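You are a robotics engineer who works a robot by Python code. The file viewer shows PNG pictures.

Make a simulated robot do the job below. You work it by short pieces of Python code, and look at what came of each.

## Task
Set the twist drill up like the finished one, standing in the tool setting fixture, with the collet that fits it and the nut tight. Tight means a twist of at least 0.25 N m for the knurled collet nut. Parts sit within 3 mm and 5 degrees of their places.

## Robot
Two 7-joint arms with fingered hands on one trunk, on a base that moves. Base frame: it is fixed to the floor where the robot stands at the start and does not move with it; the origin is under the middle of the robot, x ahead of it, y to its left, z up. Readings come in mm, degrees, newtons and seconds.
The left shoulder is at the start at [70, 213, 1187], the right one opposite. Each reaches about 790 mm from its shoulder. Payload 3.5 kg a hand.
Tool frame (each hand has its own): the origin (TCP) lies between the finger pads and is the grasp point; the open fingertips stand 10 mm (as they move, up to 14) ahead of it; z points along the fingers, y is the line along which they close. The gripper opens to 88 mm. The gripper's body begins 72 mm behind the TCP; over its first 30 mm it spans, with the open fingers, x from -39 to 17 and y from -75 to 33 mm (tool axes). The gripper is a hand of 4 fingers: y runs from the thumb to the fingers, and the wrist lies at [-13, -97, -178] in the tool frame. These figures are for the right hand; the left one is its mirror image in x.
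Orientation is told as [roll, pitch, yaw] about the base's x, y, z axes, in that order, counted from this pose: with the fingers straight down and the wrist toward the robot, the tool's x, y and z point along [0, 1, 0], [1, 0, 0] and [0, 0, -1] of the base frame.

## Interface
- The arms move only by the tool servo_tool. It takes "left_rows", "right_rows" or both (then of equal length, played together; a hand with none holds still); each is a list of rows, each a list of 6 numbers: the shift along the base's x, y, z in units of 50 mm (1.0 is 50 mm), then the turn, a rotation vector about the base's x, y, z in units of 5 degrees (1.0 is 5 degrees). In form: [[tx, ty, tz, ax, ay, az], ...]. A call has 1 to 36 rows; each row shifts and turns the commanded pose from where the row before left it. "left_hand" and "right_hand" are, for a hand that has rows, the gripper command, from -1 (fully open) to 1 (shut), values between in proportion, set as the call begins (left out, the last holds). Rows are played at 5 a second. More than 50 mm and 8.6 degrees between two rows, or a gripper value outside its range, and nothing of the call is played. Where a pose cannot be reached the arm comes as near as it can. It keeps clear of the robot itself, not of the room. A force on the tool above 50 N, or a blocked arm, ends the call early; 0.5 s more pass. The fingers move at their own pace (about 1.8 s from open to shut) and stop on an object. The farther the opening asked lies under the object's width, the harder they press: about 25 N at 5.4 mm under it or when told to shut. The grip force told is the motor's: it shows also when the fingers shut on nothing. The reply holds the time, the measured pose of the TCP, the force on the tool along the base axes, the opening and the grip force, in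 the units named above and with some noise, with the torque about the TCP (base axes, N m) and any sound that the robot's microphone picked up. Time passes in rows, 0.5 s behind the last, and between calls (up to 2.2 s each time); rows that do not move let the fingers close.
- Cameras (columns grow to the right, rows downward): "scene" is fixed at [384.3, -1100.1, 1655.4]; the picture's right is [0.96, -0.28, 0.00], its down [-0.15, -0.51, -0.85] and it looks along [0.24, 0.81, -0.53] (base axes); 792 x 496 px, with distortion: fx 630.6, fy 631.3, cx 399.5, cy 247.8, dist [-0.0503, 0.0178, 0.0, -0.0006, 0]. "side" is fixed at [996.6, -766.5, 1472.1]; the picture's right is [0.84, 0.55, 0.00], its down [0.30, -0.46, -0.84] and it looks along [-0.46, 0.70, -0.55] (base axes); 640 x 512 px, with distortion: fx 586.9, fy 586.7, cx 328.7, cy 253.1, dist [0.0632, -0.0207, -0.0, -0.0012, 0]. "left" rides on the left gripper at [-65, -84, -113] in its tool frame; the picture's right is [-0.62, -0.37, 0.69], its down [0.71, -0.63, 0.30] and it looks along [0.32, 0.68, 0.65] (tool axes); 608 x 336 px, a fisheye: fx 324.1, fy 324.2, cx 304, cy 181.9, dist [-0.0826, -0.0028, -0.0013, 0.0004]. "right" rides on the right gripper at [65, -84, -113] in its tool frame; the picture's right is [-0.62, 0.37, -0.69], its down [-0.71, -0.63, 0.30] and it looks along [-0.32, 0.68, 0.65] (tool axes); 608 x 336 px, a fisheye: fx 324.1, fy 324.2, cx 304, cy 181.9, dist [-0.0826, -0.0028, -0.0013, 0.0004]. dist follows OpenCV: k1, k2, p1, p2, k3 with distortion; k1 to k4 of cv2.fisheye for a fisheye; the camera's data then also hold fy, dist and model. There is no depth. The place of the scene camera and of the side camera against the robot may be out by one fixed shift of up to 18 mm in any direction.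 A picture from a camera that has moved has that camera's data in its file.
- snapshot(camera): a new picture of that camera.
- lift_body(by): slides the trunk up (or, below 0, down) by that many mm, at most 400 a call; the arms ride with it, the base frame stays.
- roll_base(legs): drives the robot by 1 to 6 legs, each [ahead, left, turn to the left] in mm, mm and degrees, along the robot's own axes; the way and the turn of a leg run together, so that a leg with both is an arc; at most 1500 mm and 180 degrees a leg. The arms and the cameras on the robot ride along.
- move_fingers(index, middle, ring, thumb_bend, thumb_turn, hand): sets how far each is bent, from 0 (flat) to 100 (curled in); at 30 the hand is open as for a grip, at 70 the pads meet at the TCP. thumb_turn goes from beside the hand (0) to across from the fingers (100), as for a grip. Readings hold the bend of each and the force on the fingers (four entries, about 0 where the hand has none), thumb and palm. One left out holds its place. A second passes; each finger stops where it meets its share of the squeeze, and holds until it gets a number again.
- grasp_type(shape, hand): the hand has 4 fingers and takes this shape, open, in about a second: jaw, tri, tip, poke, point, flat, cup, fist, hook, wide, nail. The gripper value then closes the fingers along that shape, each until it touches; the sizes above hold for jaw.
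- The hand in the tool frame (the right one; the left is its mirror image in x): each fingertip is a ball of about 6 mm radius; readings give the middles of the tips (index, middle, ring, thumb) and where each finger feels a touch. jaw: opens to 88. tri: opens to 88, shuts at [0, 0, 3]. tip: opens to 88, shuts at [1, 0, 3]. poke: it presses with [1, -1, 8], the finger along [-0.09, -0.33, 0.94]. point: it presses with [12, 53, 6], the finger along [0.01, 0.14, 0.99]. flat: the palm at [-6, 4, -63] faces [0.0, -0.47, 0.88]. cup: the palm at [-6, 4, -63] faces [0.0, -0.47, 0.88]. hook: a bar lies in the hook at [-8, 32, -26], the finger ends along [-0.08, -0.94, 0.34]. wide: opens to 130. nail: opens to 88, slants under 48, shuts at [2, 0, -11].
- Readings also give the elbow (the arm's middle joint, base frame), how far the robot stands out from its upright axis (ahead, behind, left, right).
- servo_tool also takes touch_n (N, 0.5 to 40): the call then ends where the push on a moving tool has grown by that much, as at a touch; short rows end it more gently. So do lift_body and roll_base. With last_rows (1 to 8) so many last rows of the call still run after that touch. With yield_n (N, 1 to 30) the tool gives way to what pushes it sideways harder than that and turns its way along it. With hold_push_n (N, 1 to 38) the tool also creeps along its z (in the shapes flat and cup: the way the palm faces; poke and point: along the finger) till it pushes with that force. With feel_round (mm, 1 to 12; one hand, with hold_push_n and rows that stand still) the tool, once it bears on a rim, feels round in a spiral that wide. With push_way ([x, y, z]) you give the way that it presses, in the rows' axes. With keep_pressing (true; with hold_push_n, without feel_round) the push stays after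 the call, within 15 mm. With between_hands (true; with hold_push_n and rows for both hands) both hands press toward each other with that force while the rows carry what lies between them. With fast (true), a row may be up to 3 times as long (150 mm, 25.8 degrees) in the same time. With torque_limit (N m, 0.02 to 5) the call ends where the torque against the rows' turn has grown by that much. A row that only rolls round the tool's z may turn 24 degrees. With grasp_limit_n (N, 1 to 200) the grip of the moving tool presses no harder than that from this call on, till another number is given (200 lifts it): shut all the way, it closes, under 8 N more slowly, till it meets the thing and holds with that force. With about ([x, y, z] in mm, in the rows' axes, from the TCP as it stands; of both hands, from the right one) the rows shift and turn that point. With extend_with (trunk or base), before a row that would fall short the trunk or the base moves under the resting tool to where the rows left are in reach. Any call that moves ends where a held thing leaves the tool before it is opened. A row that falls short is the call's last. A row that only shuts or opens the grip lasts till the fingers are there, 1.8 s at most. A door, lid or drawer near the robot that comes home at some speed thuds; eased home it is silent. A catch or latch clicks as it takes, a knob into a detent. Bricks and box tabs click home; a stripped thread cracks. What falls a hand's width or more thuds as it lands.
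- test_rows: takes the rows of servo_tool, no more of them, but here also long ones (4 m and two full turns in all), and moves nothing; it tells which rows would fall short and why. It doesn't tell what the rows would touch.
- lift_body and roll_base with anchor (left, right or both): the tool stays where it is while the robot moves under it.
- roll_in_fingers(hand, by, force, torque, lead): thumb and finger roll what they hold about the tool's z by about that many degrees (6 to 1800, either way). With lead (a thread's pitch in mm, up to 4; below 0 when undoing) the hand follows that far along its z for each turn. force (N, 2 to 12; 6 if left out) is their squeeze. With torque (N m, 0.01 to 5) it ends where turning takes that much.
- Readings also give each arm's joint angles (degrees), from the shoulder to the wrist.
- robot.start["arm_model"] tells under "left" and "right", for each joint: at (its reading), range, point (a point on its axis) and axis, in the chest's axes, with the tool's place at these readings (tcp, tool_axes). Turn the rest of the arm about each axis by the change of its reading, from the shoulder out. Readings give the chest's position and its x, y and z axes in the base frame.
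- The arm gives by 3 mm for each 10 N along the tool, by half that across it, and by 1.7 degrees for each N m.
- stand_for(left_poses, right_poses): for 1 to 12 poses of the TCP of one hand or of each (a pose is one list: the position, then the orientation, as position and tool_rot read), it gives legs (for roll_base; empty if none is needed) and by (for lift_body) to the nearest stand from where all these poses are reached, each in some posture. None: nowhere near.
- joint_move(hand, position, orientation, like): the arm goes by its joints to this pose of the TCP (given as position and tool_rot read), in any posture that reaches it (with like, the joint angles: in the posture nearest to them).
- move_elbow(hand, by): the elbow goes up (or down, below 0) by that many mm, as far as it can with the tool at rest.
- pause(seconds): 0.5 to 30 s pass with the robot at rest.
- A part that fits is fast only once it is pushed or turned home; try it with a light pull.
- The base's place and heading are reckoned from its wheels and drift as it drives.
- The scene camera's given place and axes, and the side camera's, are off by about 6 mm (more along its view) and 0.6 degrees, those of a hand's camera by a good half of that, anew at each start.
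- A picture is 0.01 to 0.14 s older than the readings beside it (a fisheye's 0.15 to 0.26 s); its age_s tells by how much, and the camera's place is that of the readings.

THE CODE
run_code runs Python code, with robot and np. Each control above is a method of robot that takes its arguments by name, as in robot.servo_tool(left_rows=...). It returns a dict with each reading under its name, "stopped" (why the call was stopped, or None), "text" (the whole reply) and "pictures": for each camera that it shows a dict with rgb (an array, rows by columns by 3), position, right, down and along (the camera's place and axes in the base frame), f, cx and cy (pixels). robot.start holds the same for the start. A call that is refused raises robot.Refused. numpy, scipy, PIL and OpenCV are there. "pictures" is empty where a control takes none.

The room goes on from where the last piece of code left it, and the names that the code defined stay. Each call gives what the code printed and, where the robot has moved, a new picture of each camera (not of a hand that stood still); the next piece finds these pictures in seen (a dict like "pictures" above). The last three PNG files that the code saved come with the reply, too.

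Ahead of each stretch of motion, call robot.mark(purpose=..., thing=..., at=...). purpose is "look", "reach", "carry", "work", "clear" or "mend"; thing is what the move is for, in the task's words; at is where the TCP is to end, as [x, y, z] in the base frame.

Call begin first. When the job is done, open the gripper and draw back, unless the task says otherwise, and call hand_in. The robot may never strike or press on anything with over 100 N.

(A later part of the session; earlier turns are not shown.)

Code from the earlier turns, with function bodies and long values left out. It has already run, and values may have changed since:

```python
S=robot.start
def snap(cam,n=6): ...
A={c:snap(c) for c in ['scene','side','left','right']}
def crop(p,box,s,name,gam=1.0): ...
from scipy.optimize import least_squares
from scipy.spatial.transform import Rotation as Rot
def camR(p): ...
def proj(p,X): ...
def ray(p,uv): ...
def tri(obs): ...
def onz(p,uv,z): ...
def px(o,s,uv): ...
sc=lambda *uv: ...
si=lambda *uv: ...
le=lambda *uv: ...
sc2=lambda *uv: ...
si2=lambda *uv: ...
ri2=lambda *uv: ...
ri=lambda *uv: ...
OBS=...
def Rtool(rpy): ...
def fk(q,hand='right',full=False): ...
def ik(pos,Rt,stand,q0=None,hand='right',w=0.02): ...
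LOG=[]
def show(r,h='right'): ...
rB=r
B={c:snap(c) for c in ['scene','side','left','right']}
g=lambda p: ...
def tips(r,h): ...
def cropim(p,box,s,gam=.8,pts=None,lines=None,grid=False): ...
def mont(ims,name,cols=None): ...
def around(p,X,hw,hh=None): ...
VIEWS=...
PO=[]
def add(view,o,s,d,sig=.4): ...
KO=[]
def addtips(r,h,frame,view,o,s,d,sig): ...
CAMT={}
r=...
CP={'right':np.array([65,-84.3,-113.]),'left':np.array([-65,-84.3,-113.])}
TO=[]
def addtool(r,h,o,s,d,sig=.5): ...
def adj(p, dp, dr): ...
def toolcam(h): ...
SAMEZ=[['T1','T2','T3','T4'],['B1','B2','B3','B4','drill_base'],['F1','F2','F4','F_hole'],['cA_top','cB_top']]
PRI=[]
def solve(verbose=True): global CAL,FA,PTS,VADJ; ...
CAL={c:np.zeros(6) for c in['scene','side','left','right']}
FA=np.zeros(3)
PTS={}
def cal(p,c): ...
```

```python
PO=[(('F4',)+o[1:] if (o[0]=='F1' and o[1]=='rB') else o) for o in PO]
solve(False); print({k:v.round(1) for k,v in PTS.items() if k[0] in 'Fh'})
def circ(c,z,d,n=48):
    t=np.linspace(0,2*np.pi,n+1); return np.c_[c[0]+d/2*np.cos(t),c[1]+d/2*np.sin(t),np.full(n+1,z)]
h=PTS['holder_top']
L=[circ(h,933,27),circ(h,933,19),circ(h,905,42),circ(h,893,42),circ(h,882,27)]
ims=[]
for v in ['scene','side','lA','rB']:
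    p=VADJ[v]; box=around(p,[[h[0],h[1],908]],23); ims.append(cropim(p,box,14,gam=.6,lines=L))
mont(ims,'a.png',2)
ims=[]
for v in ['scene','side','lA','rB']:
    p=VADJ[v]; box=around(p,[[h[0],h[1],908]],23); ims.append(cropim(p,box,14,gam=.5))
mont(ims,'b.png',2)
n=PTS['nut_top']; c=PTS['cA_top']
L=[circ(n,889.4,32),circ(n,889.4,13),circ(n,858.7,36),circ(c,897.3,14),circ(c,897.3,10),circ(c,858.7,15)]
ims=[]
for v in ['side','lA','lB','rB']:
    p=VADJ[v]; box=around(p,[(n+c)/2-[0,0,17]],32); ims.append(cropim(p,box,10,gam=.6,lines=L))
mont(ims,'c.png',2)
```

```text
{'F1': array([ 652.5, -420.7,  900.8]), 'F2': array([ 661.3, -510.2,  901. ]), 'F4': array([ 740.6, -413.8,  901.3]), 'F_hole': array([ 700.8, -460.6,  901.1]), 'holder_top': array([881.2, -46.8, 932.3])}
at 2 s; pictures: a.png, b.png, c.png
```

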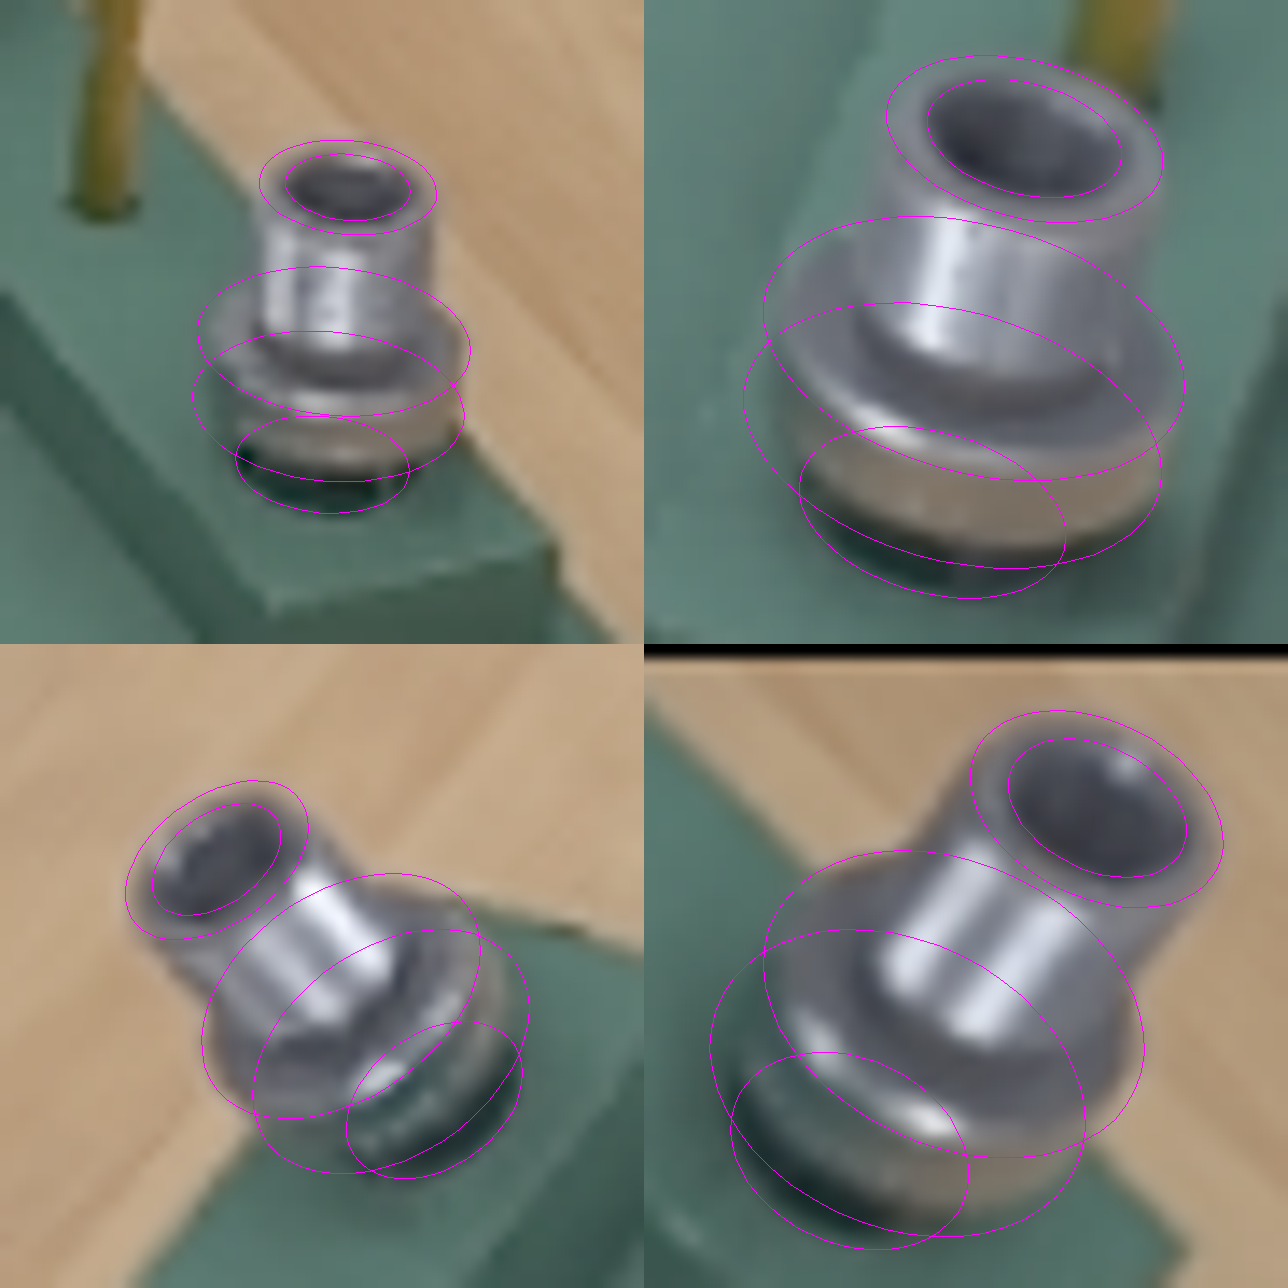

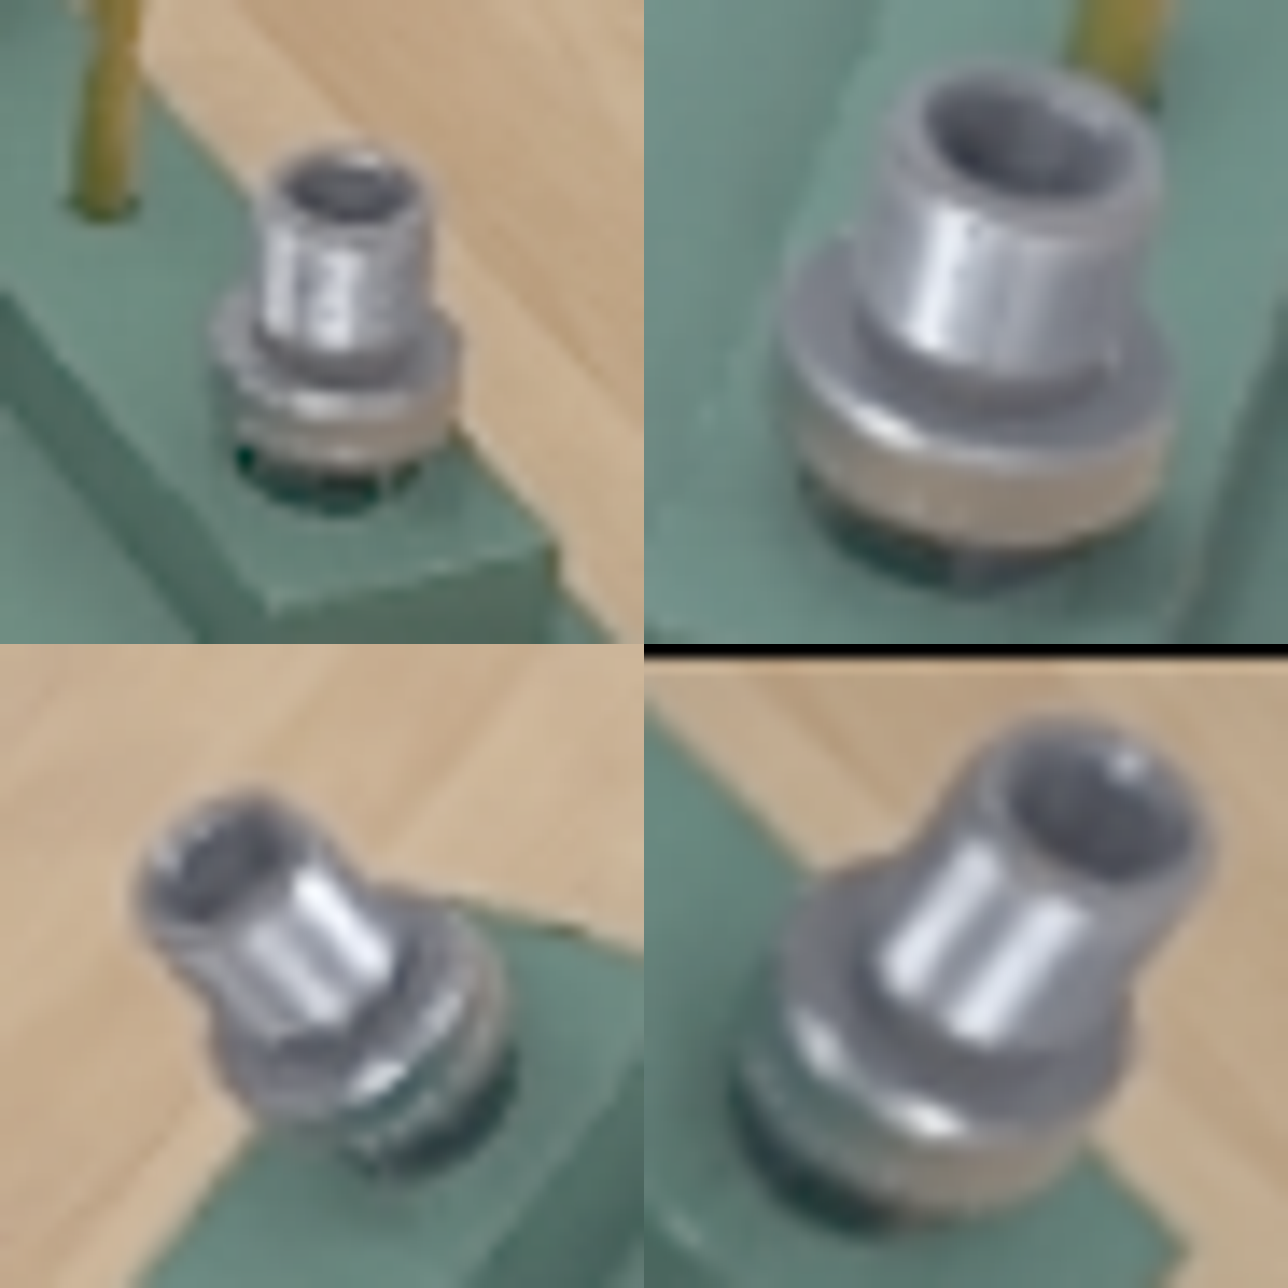

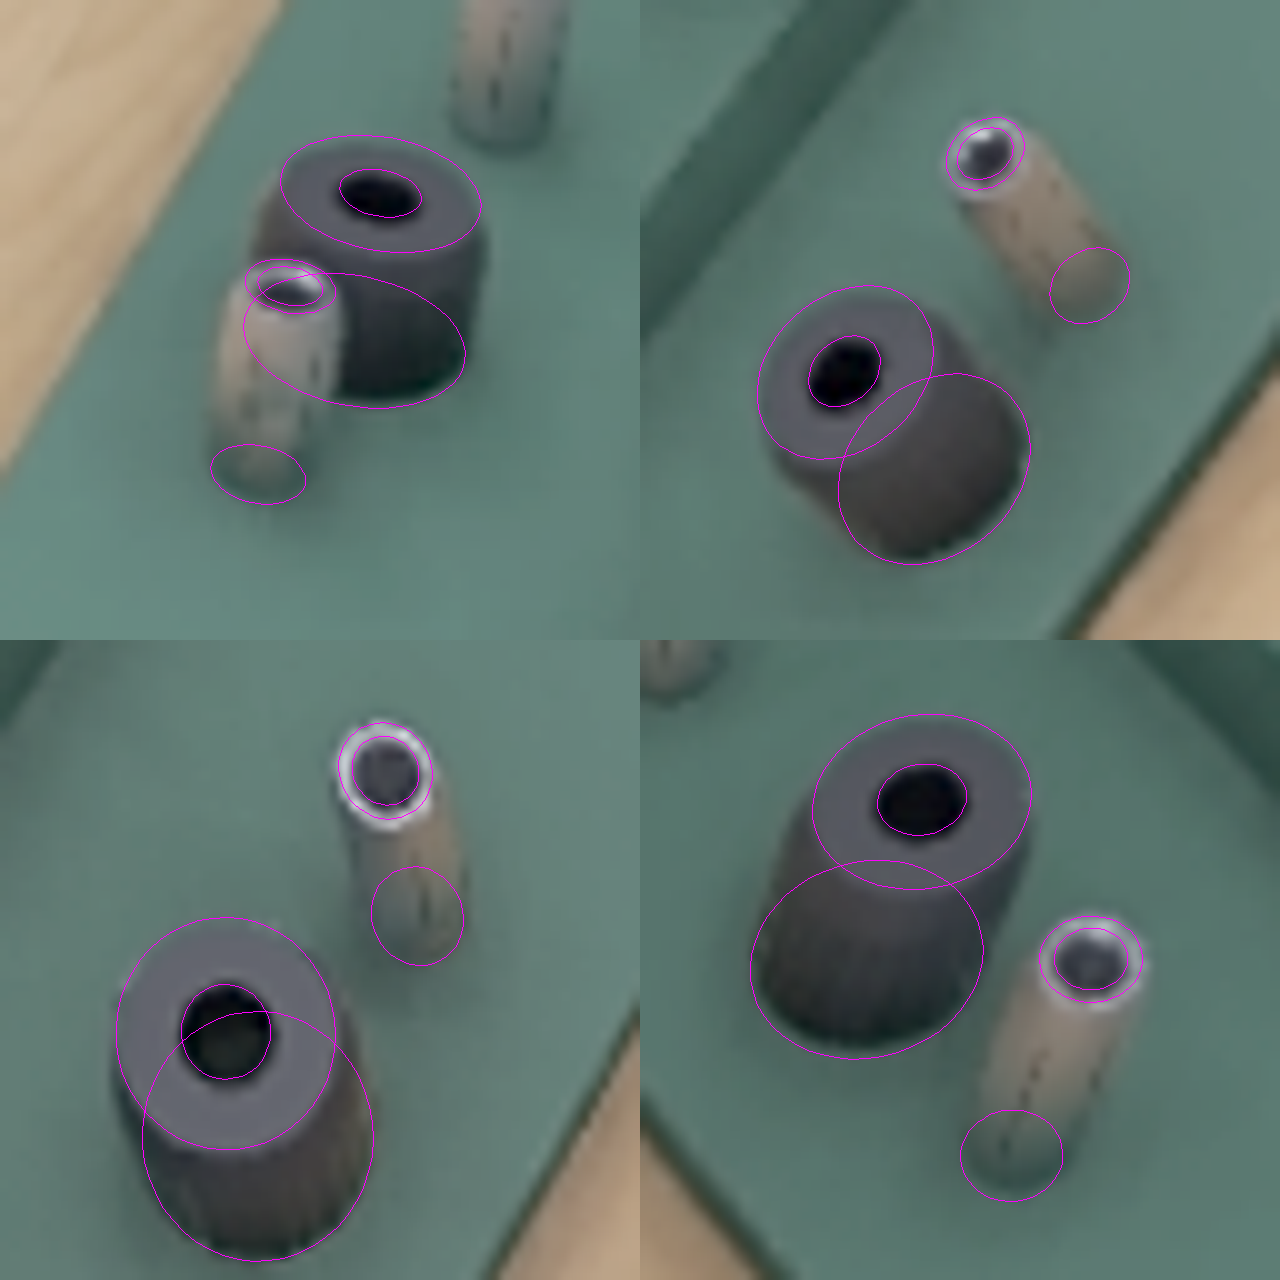

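```python
from scipy.interpolate import PchipInterpolator
cur=rB
def plan(wps,start=None,vmax=38,wmax=7,n=None):
    # wps: list of (pos,rpy); smooth path, eased
    p0,o0=start if start is not None else (cur['right_position'],cur['right_tool_rot'])
    P=np.array([p0]+[w[0] for w in wps],float)
    Rs=[Rot.from_euler('xyz',o,degrees=True) for o in [o0]+[w[1] for w in wps]]
    W=np.array([(r*Rs[0].inv()).as_rotvec() for r in Rs])
    seg=np.maximum(np.maximum(np.linalg.norm(np.diff(P,axis=0),axis=1)/vmax,np.degrees(np.linalg.norm(np.diff(W,axis=0),axis=1))/wmax),1e-3)
    s=np.r_[0,np.cumsum(seg)]; F=PchipInterpolator(s,np.c_[P,W])
    N=n or max(2,int(np.ceil(s[-1]*1.3))+1)
    while True:
        t=np.linspace(0,1,N+1); v=np.minimum(1,np.minimum(t[1:]-.5/N,1-t[1:]+.5/N)/.25); u=np.r_[0,np.cumsum(v)]; u=u/u[-1]*s[-1]
        Q=F(u); RR=Rot.from_rotvec(Q[:,3:])
        rows=np.c_[np.diff(Q[:,:3],axis=0)/50,np.degrees((RR[1:]*RR[:-1].inv()).as_rotvec())/5]
        if np.linalg.norm(rows[:,:3],axis=1).max()<.97 and np.linalg.norm(rows[:,3:],axis=1).max()<1.68: return rows.tolist()
        N+=1
def servo(rows,quiet=False,**kw):
    global cur
    cur=robot.servo_tool(right_rows=[list(map(float,x)) for x in rows],**kw); LOG.append(cur)
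    if not quiet: show(cur)
    return cur
def gv(w): return 1-w/44.
H=PTS['holder_top']
tgt=[H[0],H[1],972]
rows=plan([([800,-110,1030],[0,0,7]),(tgt,[0,0,10])])
print(len(rows),robot.test_rows(right_rows=rows)['text'])
```

```text
12 every row is in reach
right fingertips at the last pose, as now bent (base frame): [[928.0, -33.0, 970.0], [931.0, -47.0, 969.0], [934.0, -61.0, 972.0], [831.0, -55.0, 971.0]]
at 2 s; pictures: scene, side
```

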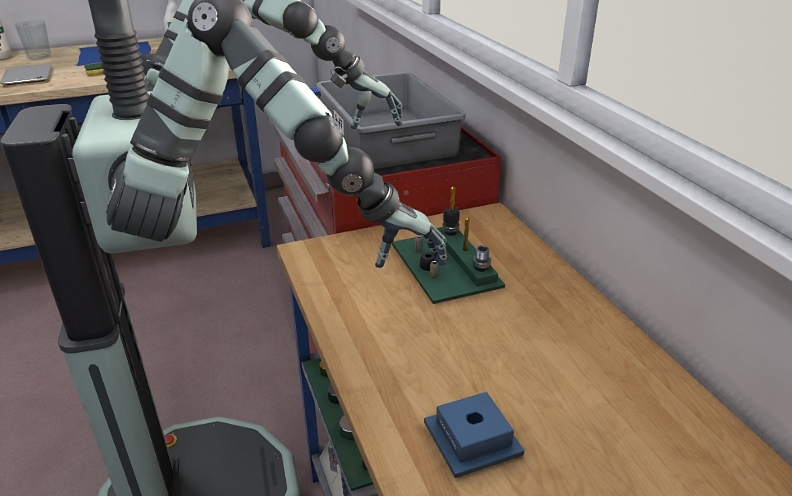

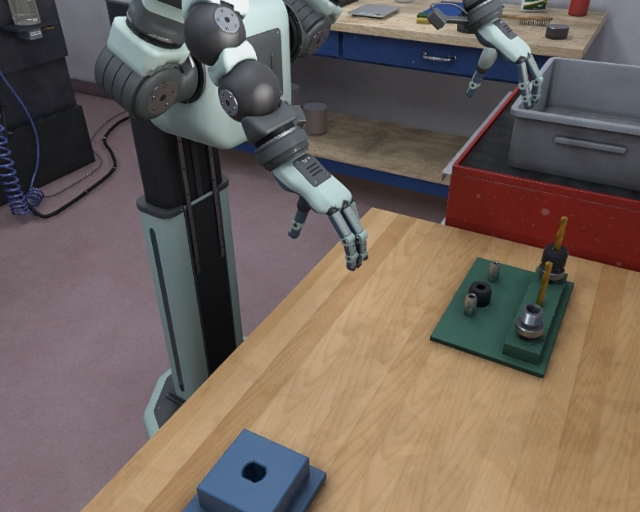

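```python
robot.mark(purpose='reach',thing='tool holder',at=[881,-47,926])
cur=robot.grasp_type(shape='tri',hand='right'); show(cur)
rows=plan([([800,-110,1030],[0,0,7]),(tgt,[0,0,10])])
r1=servo(rows,right_hand=gv(52))
C1={c:snap(c) for c in ['scene','side','left','right']}
cropim(C1['right'],(0,0,608,336),2,gam=.7).save('a.png')
```

```text
t 3.3 stopped: None
  position [656.2, -244.5, 1069.9]
  tool_rot [0.0, 0.2, 0.1]
  force [0.8, 0.2, 0.3]
  ft_torque [-0.01, 0.04, 0.0]
  width 86.2
  grip_force 0.1
  shape tri
  bend [31.0, 30.0, 93.0, 30.0, 97.0]
  finger forces [0.1, 0.0, 0.1, 0.1, 0.0, 0.0]
  fingertips [[6.4, 48.9, 1.8], [-7.1, 50.2, 2.7], [-21.5, -6.5, -42.3], [0.1, -50.4, 0.9]]
  joint angles [154.1, -11.3, -37.4, 123.3, -37.7, -0.7, -9.4]
t 6.6 stopped: None
  position [879.9, -48.6, 972.3]
  tool_rot [0.0, -0.2, 9.9]
  force [-0.7, 0.4, -0.2]
  ft_torque [-0.02, -0.01, -0.03]
  width 52.6
  grip_force 0.2
  shape tri
  bend [46.0, 47.0, 95.0, 46.0, 99.0]
  finger forces [0.0, 0.0, 0.0, 0.1, 0.0, 0.1]
  fingertips [[7.9, 32.1, 3.9], [-7.1, 32.0, 3.3], [-21.1, -6.7, -46.5], [0.4, -32.1, 3.6]]
  joint angles [116.3, -12.3, -7.1, 59.6, -11.1, -18.3, 9.2]
 * right joints allow a turn about the tool's z of [40.0, -40.0]
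at 7 s; pictures: scene, right, side, a.png
```

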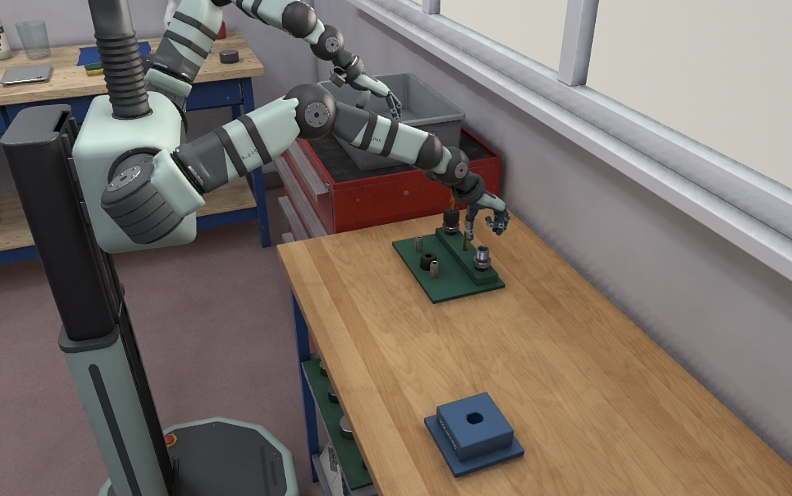

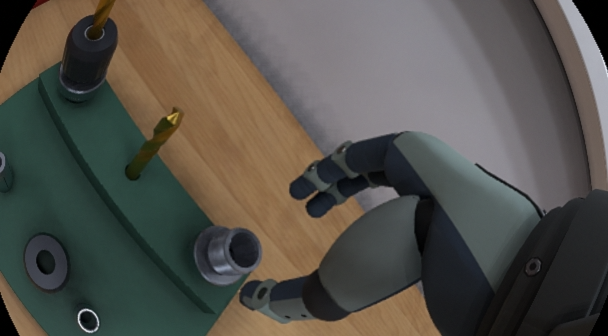

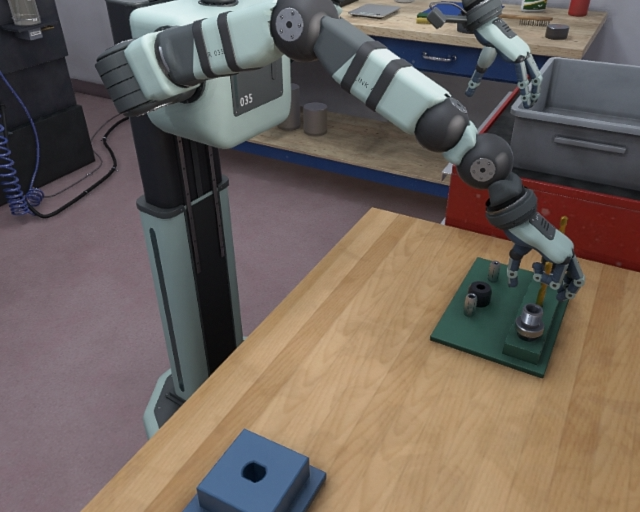

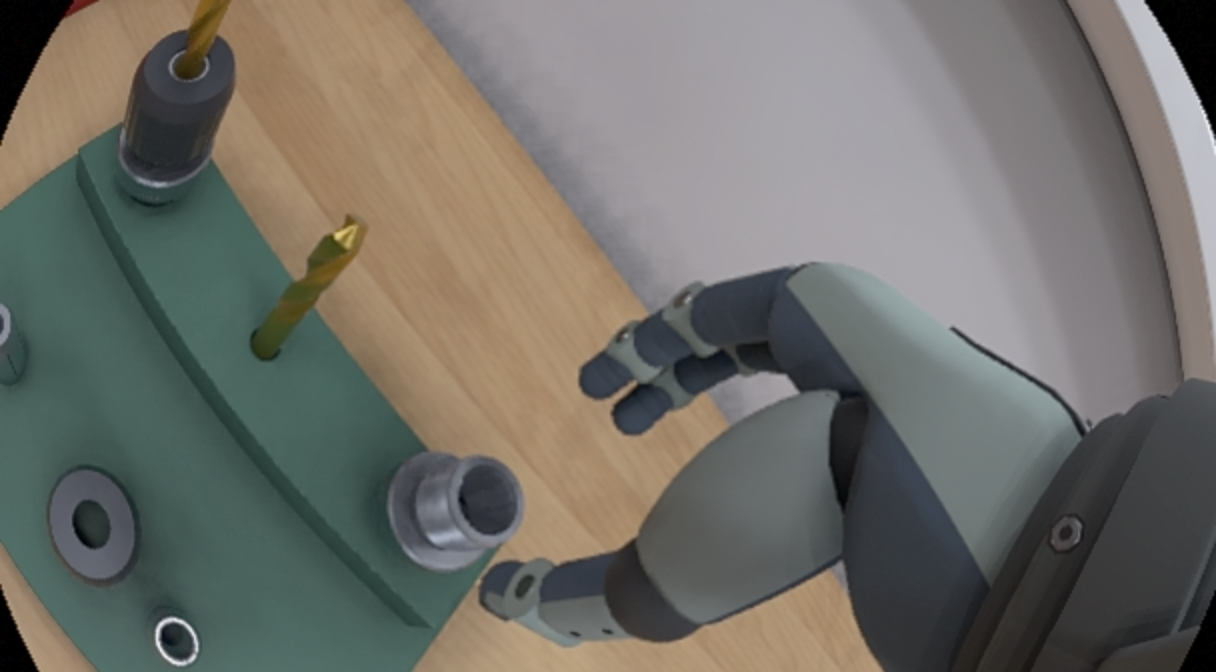

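```python
p=cal(C1['right'],'right')
h=PTS['holder_top']; n=PTS['nut_top']; c=PTS['cA_top']; d=PTS['drill_base']; dt=PTS['drill_tip']; fn=PTS['fin_nut']
L=[circ(h,h[2],26),circ(h,h[2],20),circ(h,905,39),circ(n,n[2],32),circ(n,n[2],14),circ(c,c[2],15),circ(c,c[2],10),circ(d,d[2],12),circ(fn,fn[2],14)]
pts=[PTS[k] for k in['B1','B2','drill_tip','holder_top','nut_top','cA_top','drill_base','fin_nut']]+list(tips(r1,'right'))
cropim(p,(185,165,345,325),7,gam=.6,lines=L,pts=pts).save('a.png')
cropim(p,(10,220,130,336),9,gam=.6,lines=L,pts=pts).save('b.png')
cropim(p,(30,0,200,190),6,gam=.6,lines=L,pts=pts).save('c.png')
```

```text
at 7 s; pictures: a.png, b.png, c.png
```

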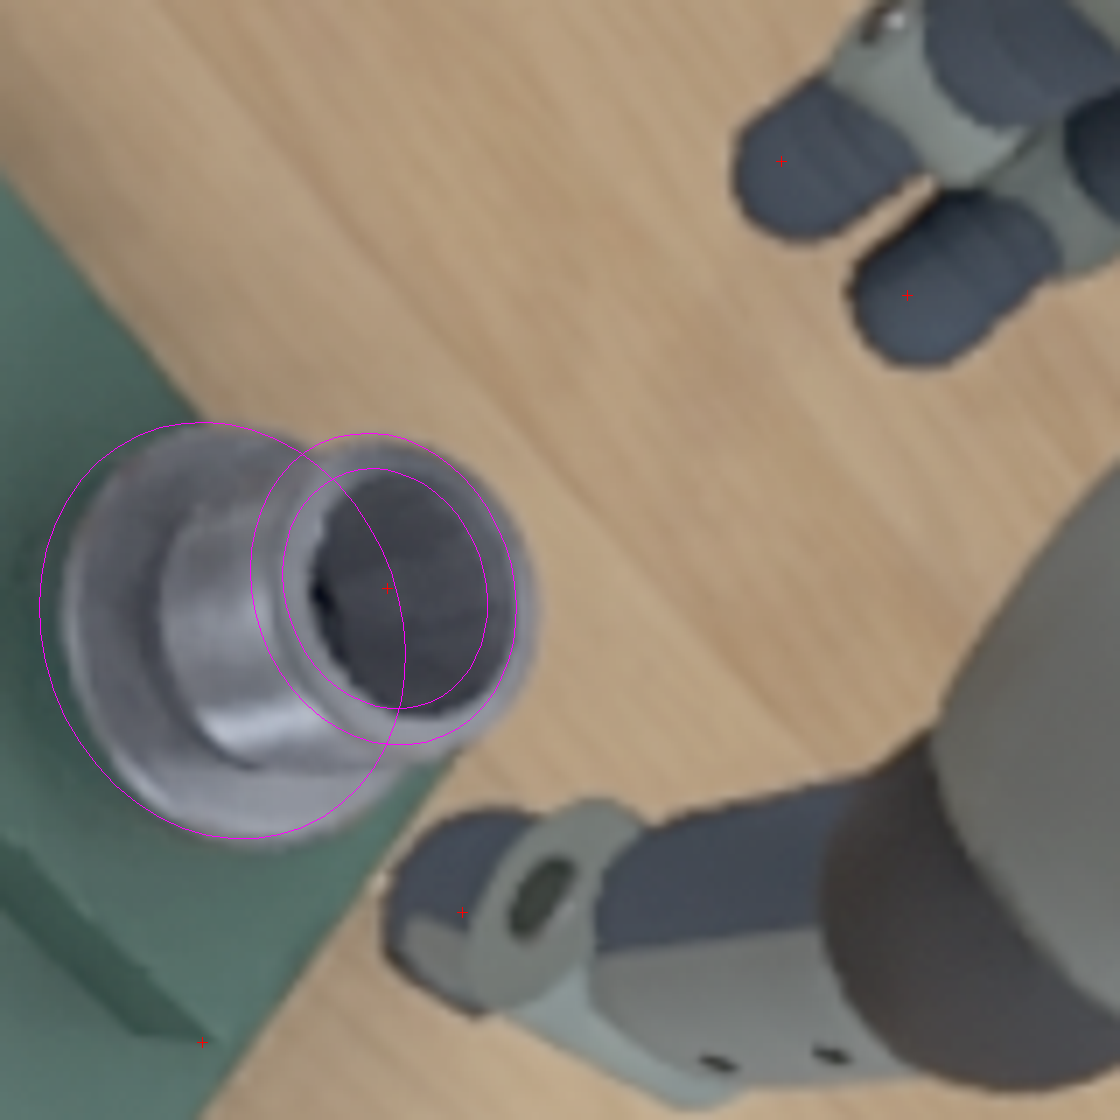

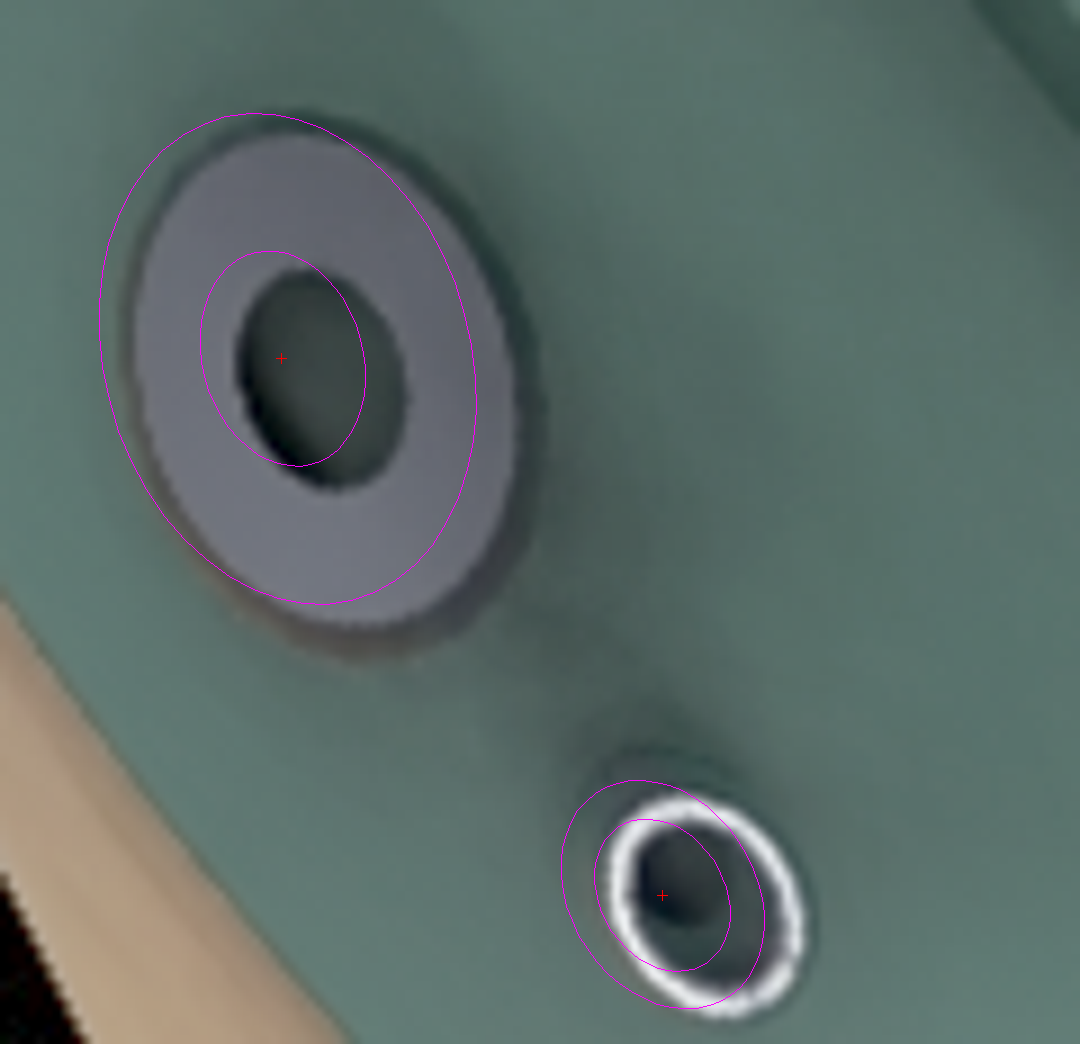

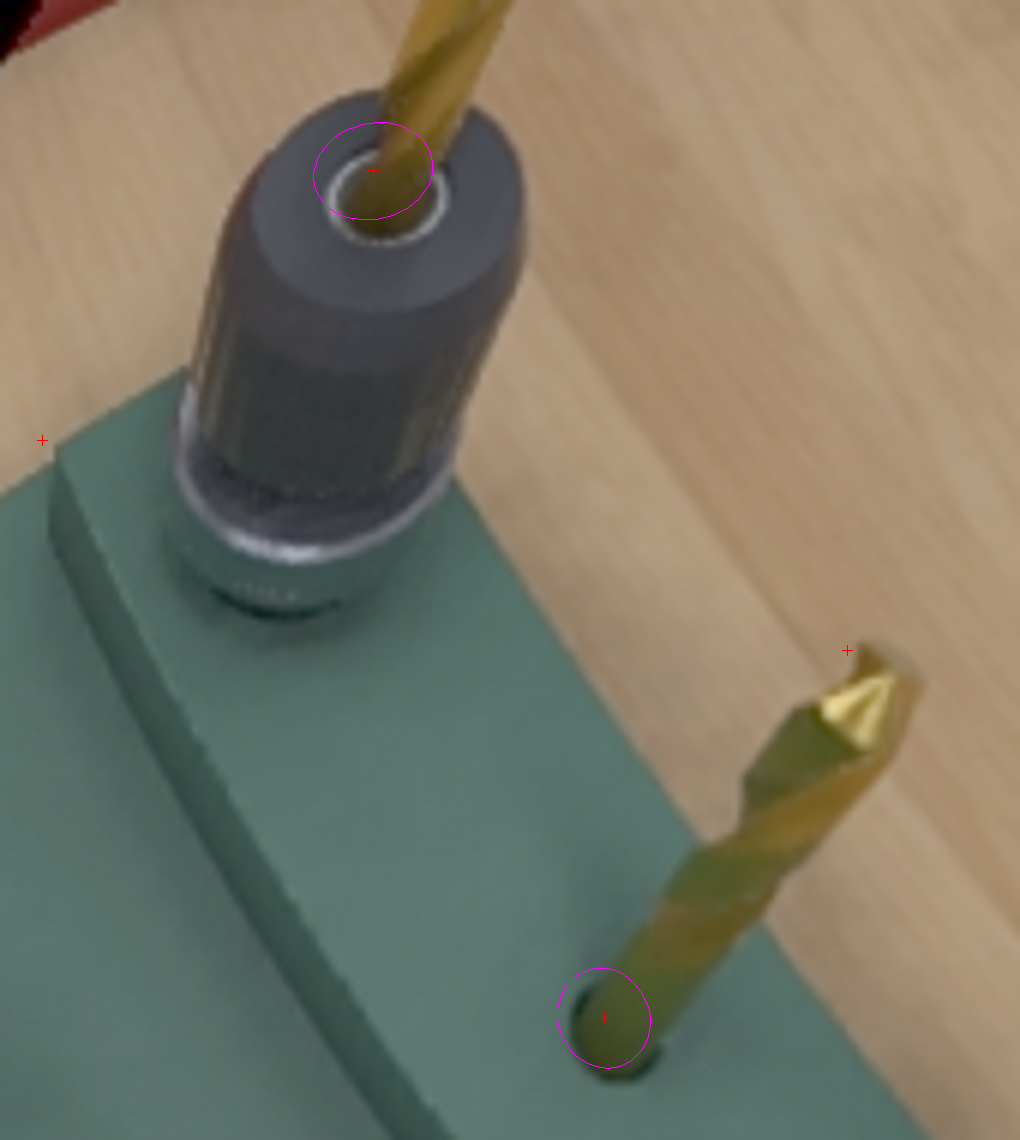

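```python
VIEWS['r1']=(C1['right'],'right','B')
add('r1',(185,165),7,dict(holder_top=(411,594),B2=(222,1041)),.35)
add('r1',(10,220),9,dict(nut_top=(322,379),cA_top=(707,905)),.3)
add('r1',(30,0),6,dict(fin_nut=(388,195),B1=(57,450),drill_tip=(890,676),drill_base=(616,1032)),.5)
addtool(r1,'right',(185,165),7,{0:(802,172),1:(920,298)},.5)
addtool(r1,'right',(185,165),7,{3:(472,905)},1.5)
solve()
ims=[]
for cn in ['scene','side','left']:
    p=cal(C1[cn],cn); T=tips(r1,'right'); box=around(p,[(T[1]+T[3])/2],45,35); print(cn,box); ims.append(cropim(p,box,8,pts=T))
mont(ims,'a.png',2)
```

```text
scene rms 0.24 []
scene tips rms 0.31
side rms 0.33 [('F4', array([-0.9,  0.2]))]
side tips rms 0.64
lA rms 0.4 [('fin_nut', array([1.3, 0.3]))]
rA rms 0.44 []
lB rms 0.32 []
rB rms 10.55 [('F4', array([-36.9, -25.3]))]
r1 rms 0.22 []
left tool [ 0.3  0.9 -1.5 -1.   0.8 -0. ]
right tool [ 0.6  1.2 -0.  -0.8  0.7  0.1 -1.2 -0.5 -0.4  0.3  2.4  0.9]
FA [-5.44 -1.76  0.19]
scene [ 6.86 -2.54 11.32 -0.26 -0.23 -0.6 ] +- [2.39 2.42 3.09 0.11 0.11 0.12]
side [ 2.94 -2.66  1.89 -0.61 -0.1  -0.04] +- [1.94 2.06 2.2  0.15 0.13 0.09]
left [ 0.1  -1.54 -2.43  0.03  0.47  0.29] +- [0.67 0.62 1.2  0.16 0.17 0.12]
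right [ 0.24 -1.14 -0.61 -0.31  0.02  0.18] +- [0.53 0.46 0.74 0.13 0.15 0.11]
B1 [841.1 141.5 881.2] +- [0.7 0.7 0.8]
B2 [859.5 -81.5 881.1] +- [0.7 0.6 0.8]
B3 [909.  -76.1 881.2] +- [0.9 0.8 0.8]
B4 [890.3 145.5 881.3] +- [0.9 0.8 0.8]
F1 [ 652.2 -421.4  901. ] +- [0.8 1.  0.9]
F2 [ 661.1 -510.7  901.2] +- [0.9 1.2 1. ]
F4 [ 740.5 -414.3  901.4] +- [0.9 1.2 1. ]
F_hole [ 700.6 -461.1  901.2] +- [0.9 1.1 1. ]
G1 [ 636.5 -405.8  861.4] +- [1.  1.1 1.3]
T1 [733.6 144.3 857.9] +- [0.7 0.8 0.9]
T2 [ 754.4 -102.   857.9] +- [0.7 0.7 0.8]
T3 [923.  -86.6 858.1] +- [1.  0.8 0.9]
T4 [902.1 158.9 858.1] +- [1.  0.9 0.9]
cA_top [783.2 -20.2 896.7] +- [0.6 0.5 0.7]
cB_top [782.5  89.9 896.7] +- [0.7 0.6 0.8]
drill_base [875.6  32.3 881.4] +- [0.8 0.6 0.8]
drill_tip [874.2  32.4 966.5] +- [0.7 0.5 0.8]
fin_nut [868.2 111.9 943.8] +- [0.7 0.7 0.8]
fin_tip [ 866.7  112.6 1003.4] +- [0.8 0.6 0.8]
holder_top [881.2 -47.4 932.4] +- [0.7 0.5 0.7]
nut_top [783.2  21.4 888.8] +- [0.6 0.5 0.8]
scene (439, 200, 529, 270)
side (491, 255, 581, 325)
left (429, -15, 519, 55)
at 7 s; pictures: a.png
```

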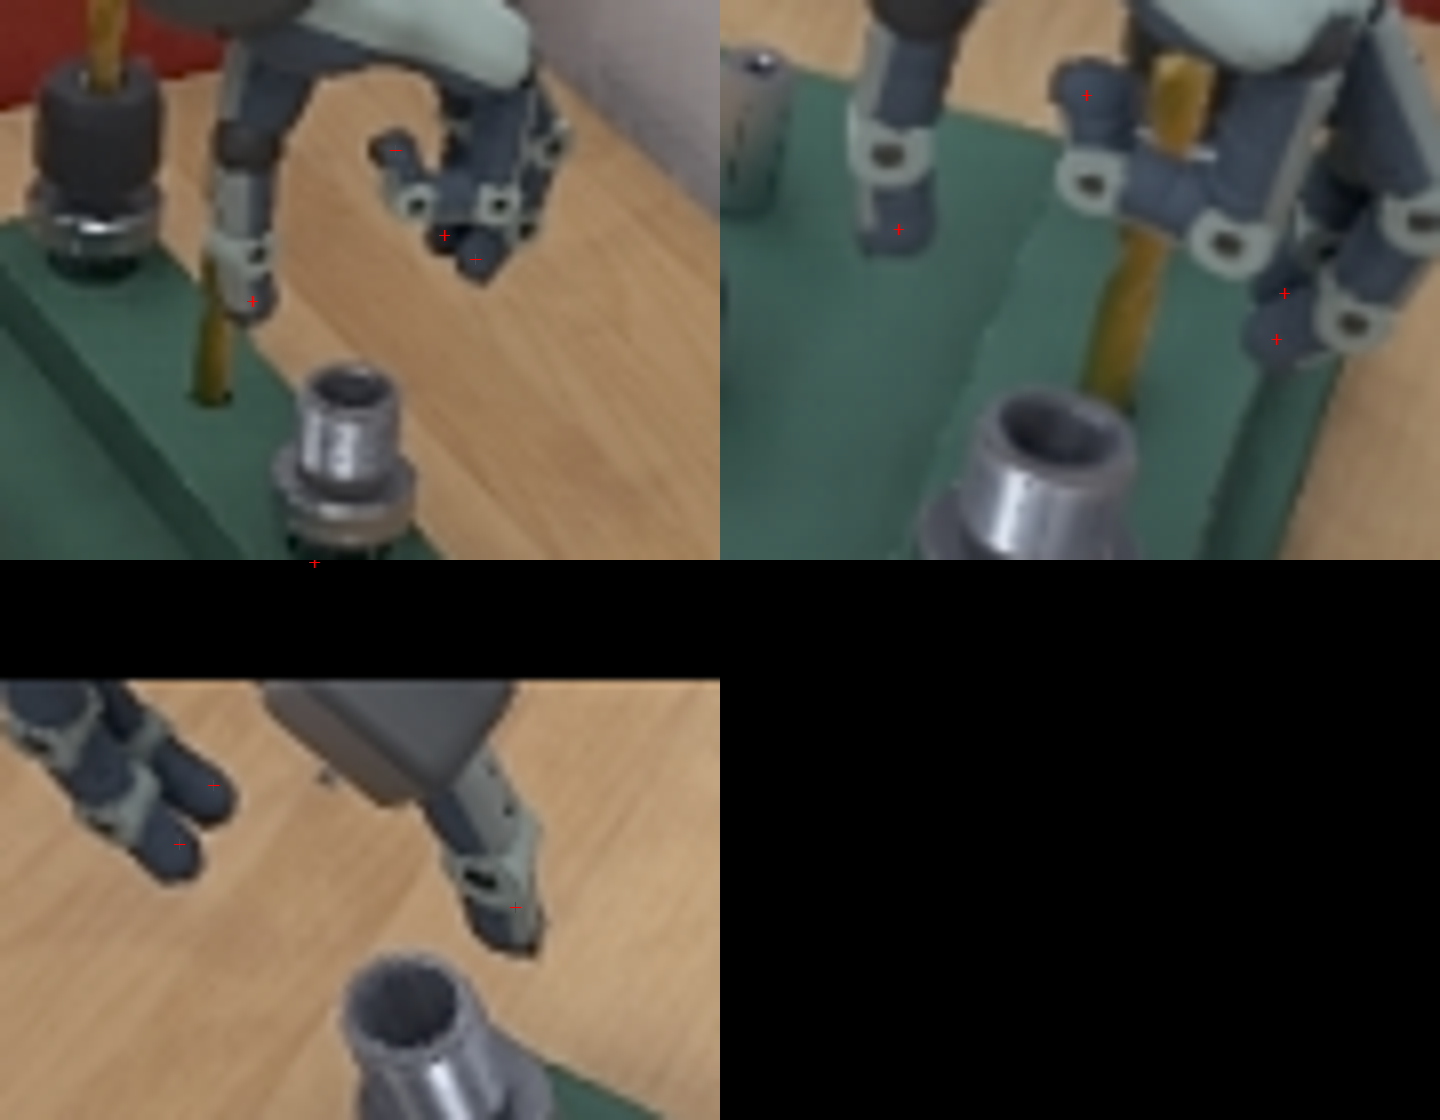

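```python
PO=[o for o in PO if not(o[0]=='F4' and o[1]=='rB')]
addtips(r1,'right','B','scene',(439,200),8,{3:(249,298),1:(478,260),2:(393,152)},.6)
addtips(r1,'right','B','side',(491,255),8,{3:(177,226),1:(556,338),2:(364,92)},.6)
addtips(r1,'right','B','lB',(429,-15),8,{0:(172,852-560),1:(208,795-560)},.6)
solve(False); H=PTS['holder_top']; print(H,PTS['F_hole'])
tg=np.r_[H[:2],922.5]-Rtool([0,0,10])@[.4,.75,0]
servo(plan([(tg,[0,0,10])],vmax=16))
r2=servo([[0]*6],right_hand=1,grasp_limit_n=16)
C2={c:snap(c,3) for c in ['side','right']}
cropim(cal(C2['right'],'right'),(185,150,385,336),5,gam=.7,pts=tips(r2,'right')).save('a.png')
```

```text
[881.25 -47.8  932.52] [ 700.54 -460.24  899.66]
t 8.1 stopped: None
  position [880.9, -46.1, 920.1]
  tool_rot [0.0, -0.1, 9.9]
  force [-0.2, -0.9, -0.3]
  ft_torque [-0.02, 0.0, -0.01]
  width 52.6
  grip_force 0.0
  shape tri
  bend [46.0, 47.0, 95.0, 46.0, 99.0]
  finger forces [0.0, 0.0, 0.1, 0.1, 0.1, 0.0]
  fingertips [[7.9, 32.1, 3.9], [-7.1, 32.0, 3.3], [-21.1, -6.7, -46.5], [0.4, -32.1, 3.6]]
  joint angles [109.3, -12.4, -7.4, 56.6, -9.4, -14.6, 8.7]
 * right joints allow a turn about the tool's z of [50.0, -40.0]
t 10.2 stopped: None
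  position [881.1, -46.3, 920.2]
  tool_rot [0.0, -0.2, 9.9]
  force [0.9, 0.0, -0.4]
  ft_torque [0.0, 0.0, 0.02]
  width 18.9
  grip_force 15.5
  shape tri
  bend [62.0, 62.0, 98.0, 60.0, 100.0]
  finger forces [7.7, 7.4, 0.1, 0.0, 15.2, 0.0]
  fingertips [[8.1, 14.9, 2.7], [-7.4, 15.3, 2.7], [-21.7, -5.9, -50.2], [-0.1, -17.5, 1.2]]
  joint angles [109.3, -12.4, -7.4, 56.6, -9.4, -14.6, 8.7]
 * left_mean force [-0.08, -0.18, -0.15]
 * right_mean force [0.38, 0.07, 0.17]
 * right_touch [[5.8, 11.5, 2.7], [-6.7, 13.0, 3.2], None, [-0.3, -13.0, 1.8]]
 * right joints allow a turn about the tool's z of [50.0, -40.0]
at 10 s; pictures: scene, right, side, a.png
```

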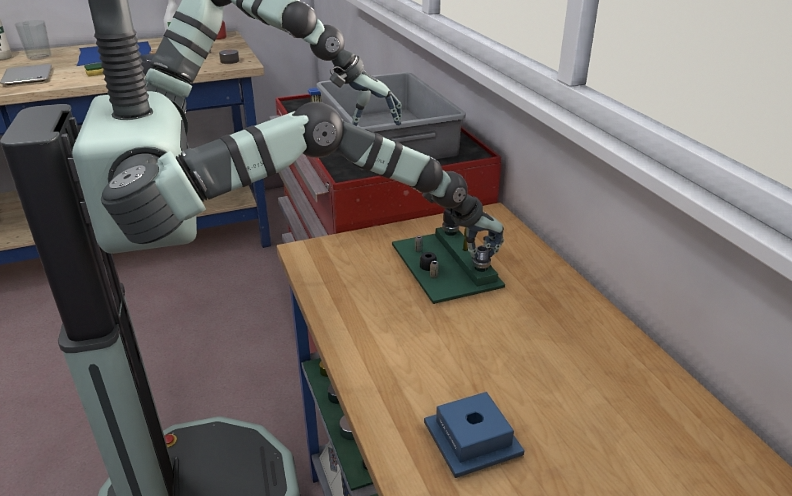

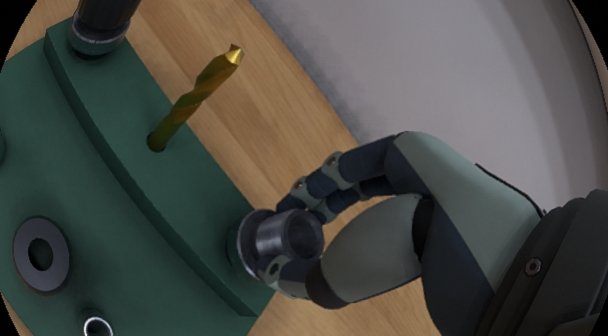

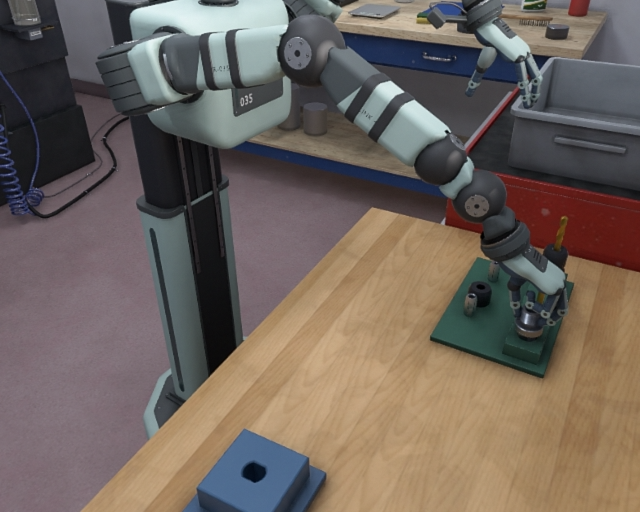

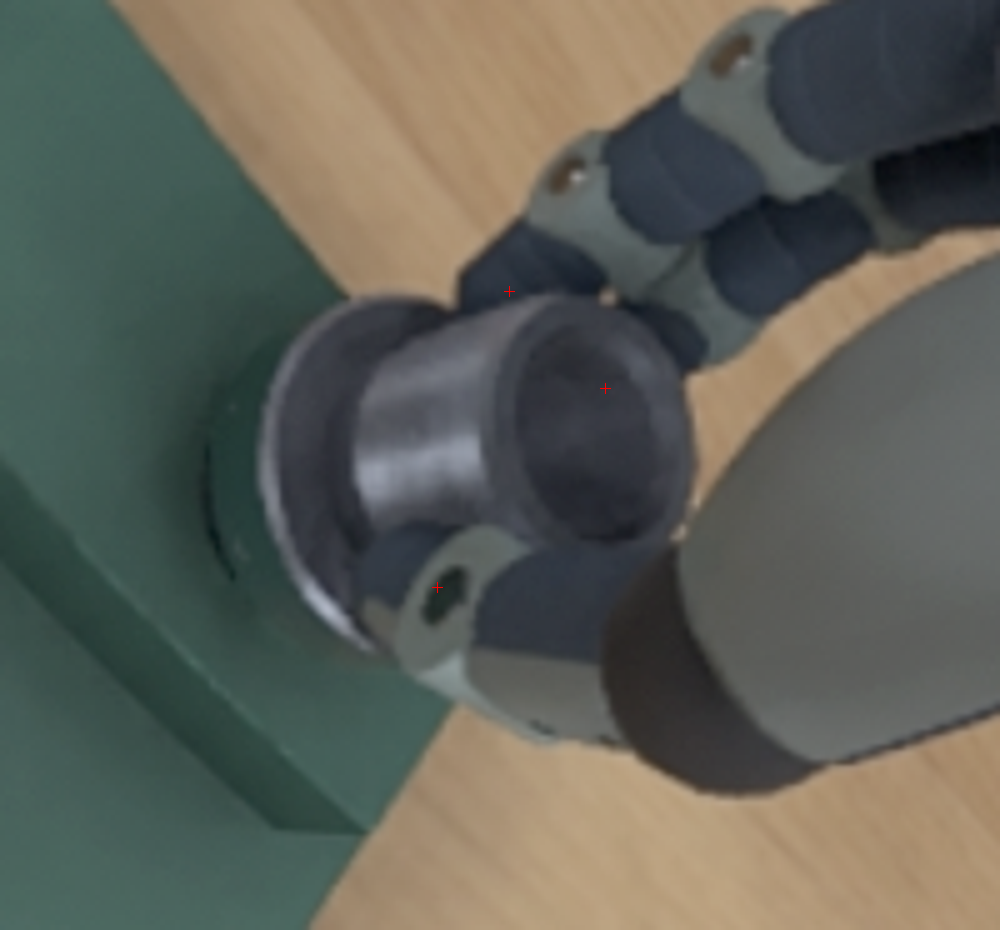

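```python
print([ (x['chest position'],x['trunk travel left (down, up)']) for x in (r1,r2)], C1['right']['position'],C2['right']['position'])
robot.mark(purpose='carry',thing='tool holder',at=[700,-460,935])
p0=np.array(cur['right_position']); F=PTS['F_hole']
rows1=plan([(p0+[0,0,34],[0,0,10])],vmax=12)
servo(rows1,touch_n=15)
```

```text
[([184.5, 54.0, 1186.7], [-750.0, 90.0]), ([184.8, 54.0, 1186.6], [-750.0, 90.0])] [ 785.4    1.  1086.3] [ 785.8    3.1 1034.2]
t 12.0 stopped: None
  position [881.5, -47.1, 956.1]
  tool_rot [0.0, 0.2, 10.4]
  force [0.0, 0.6, -2.3]
  ft_torque [-0.02, 0.01, 0.05]
  width 17.4
  grip_force 15.9
  shape tri
  bend [62.0, 62.0, 100.0, 60.0, 100.0]
  finger forces [7.8, 7.2, 0.0, 0.1, 15.4, 0.1]
  fingertips [[7.4, 14.3, 3.3], [-7.4, 15.3, 2.7], [-21.3, -3.5, -54.4], [-0.1, -17.5, 1.2]]
  joint angles [114.0, -12.2, -7.0, 58.4, -10.7, -17.4, 8.5]
 * right_touch [[5.5, 10.8, 4.7], [-6.6, 12.1, 3.2], None, [-0.5, -14.5, 2.3]]
 * right joints allow a turn about the tool's z of [40.0, -40.0]
at 12 s; pictures: scene, right, side
```

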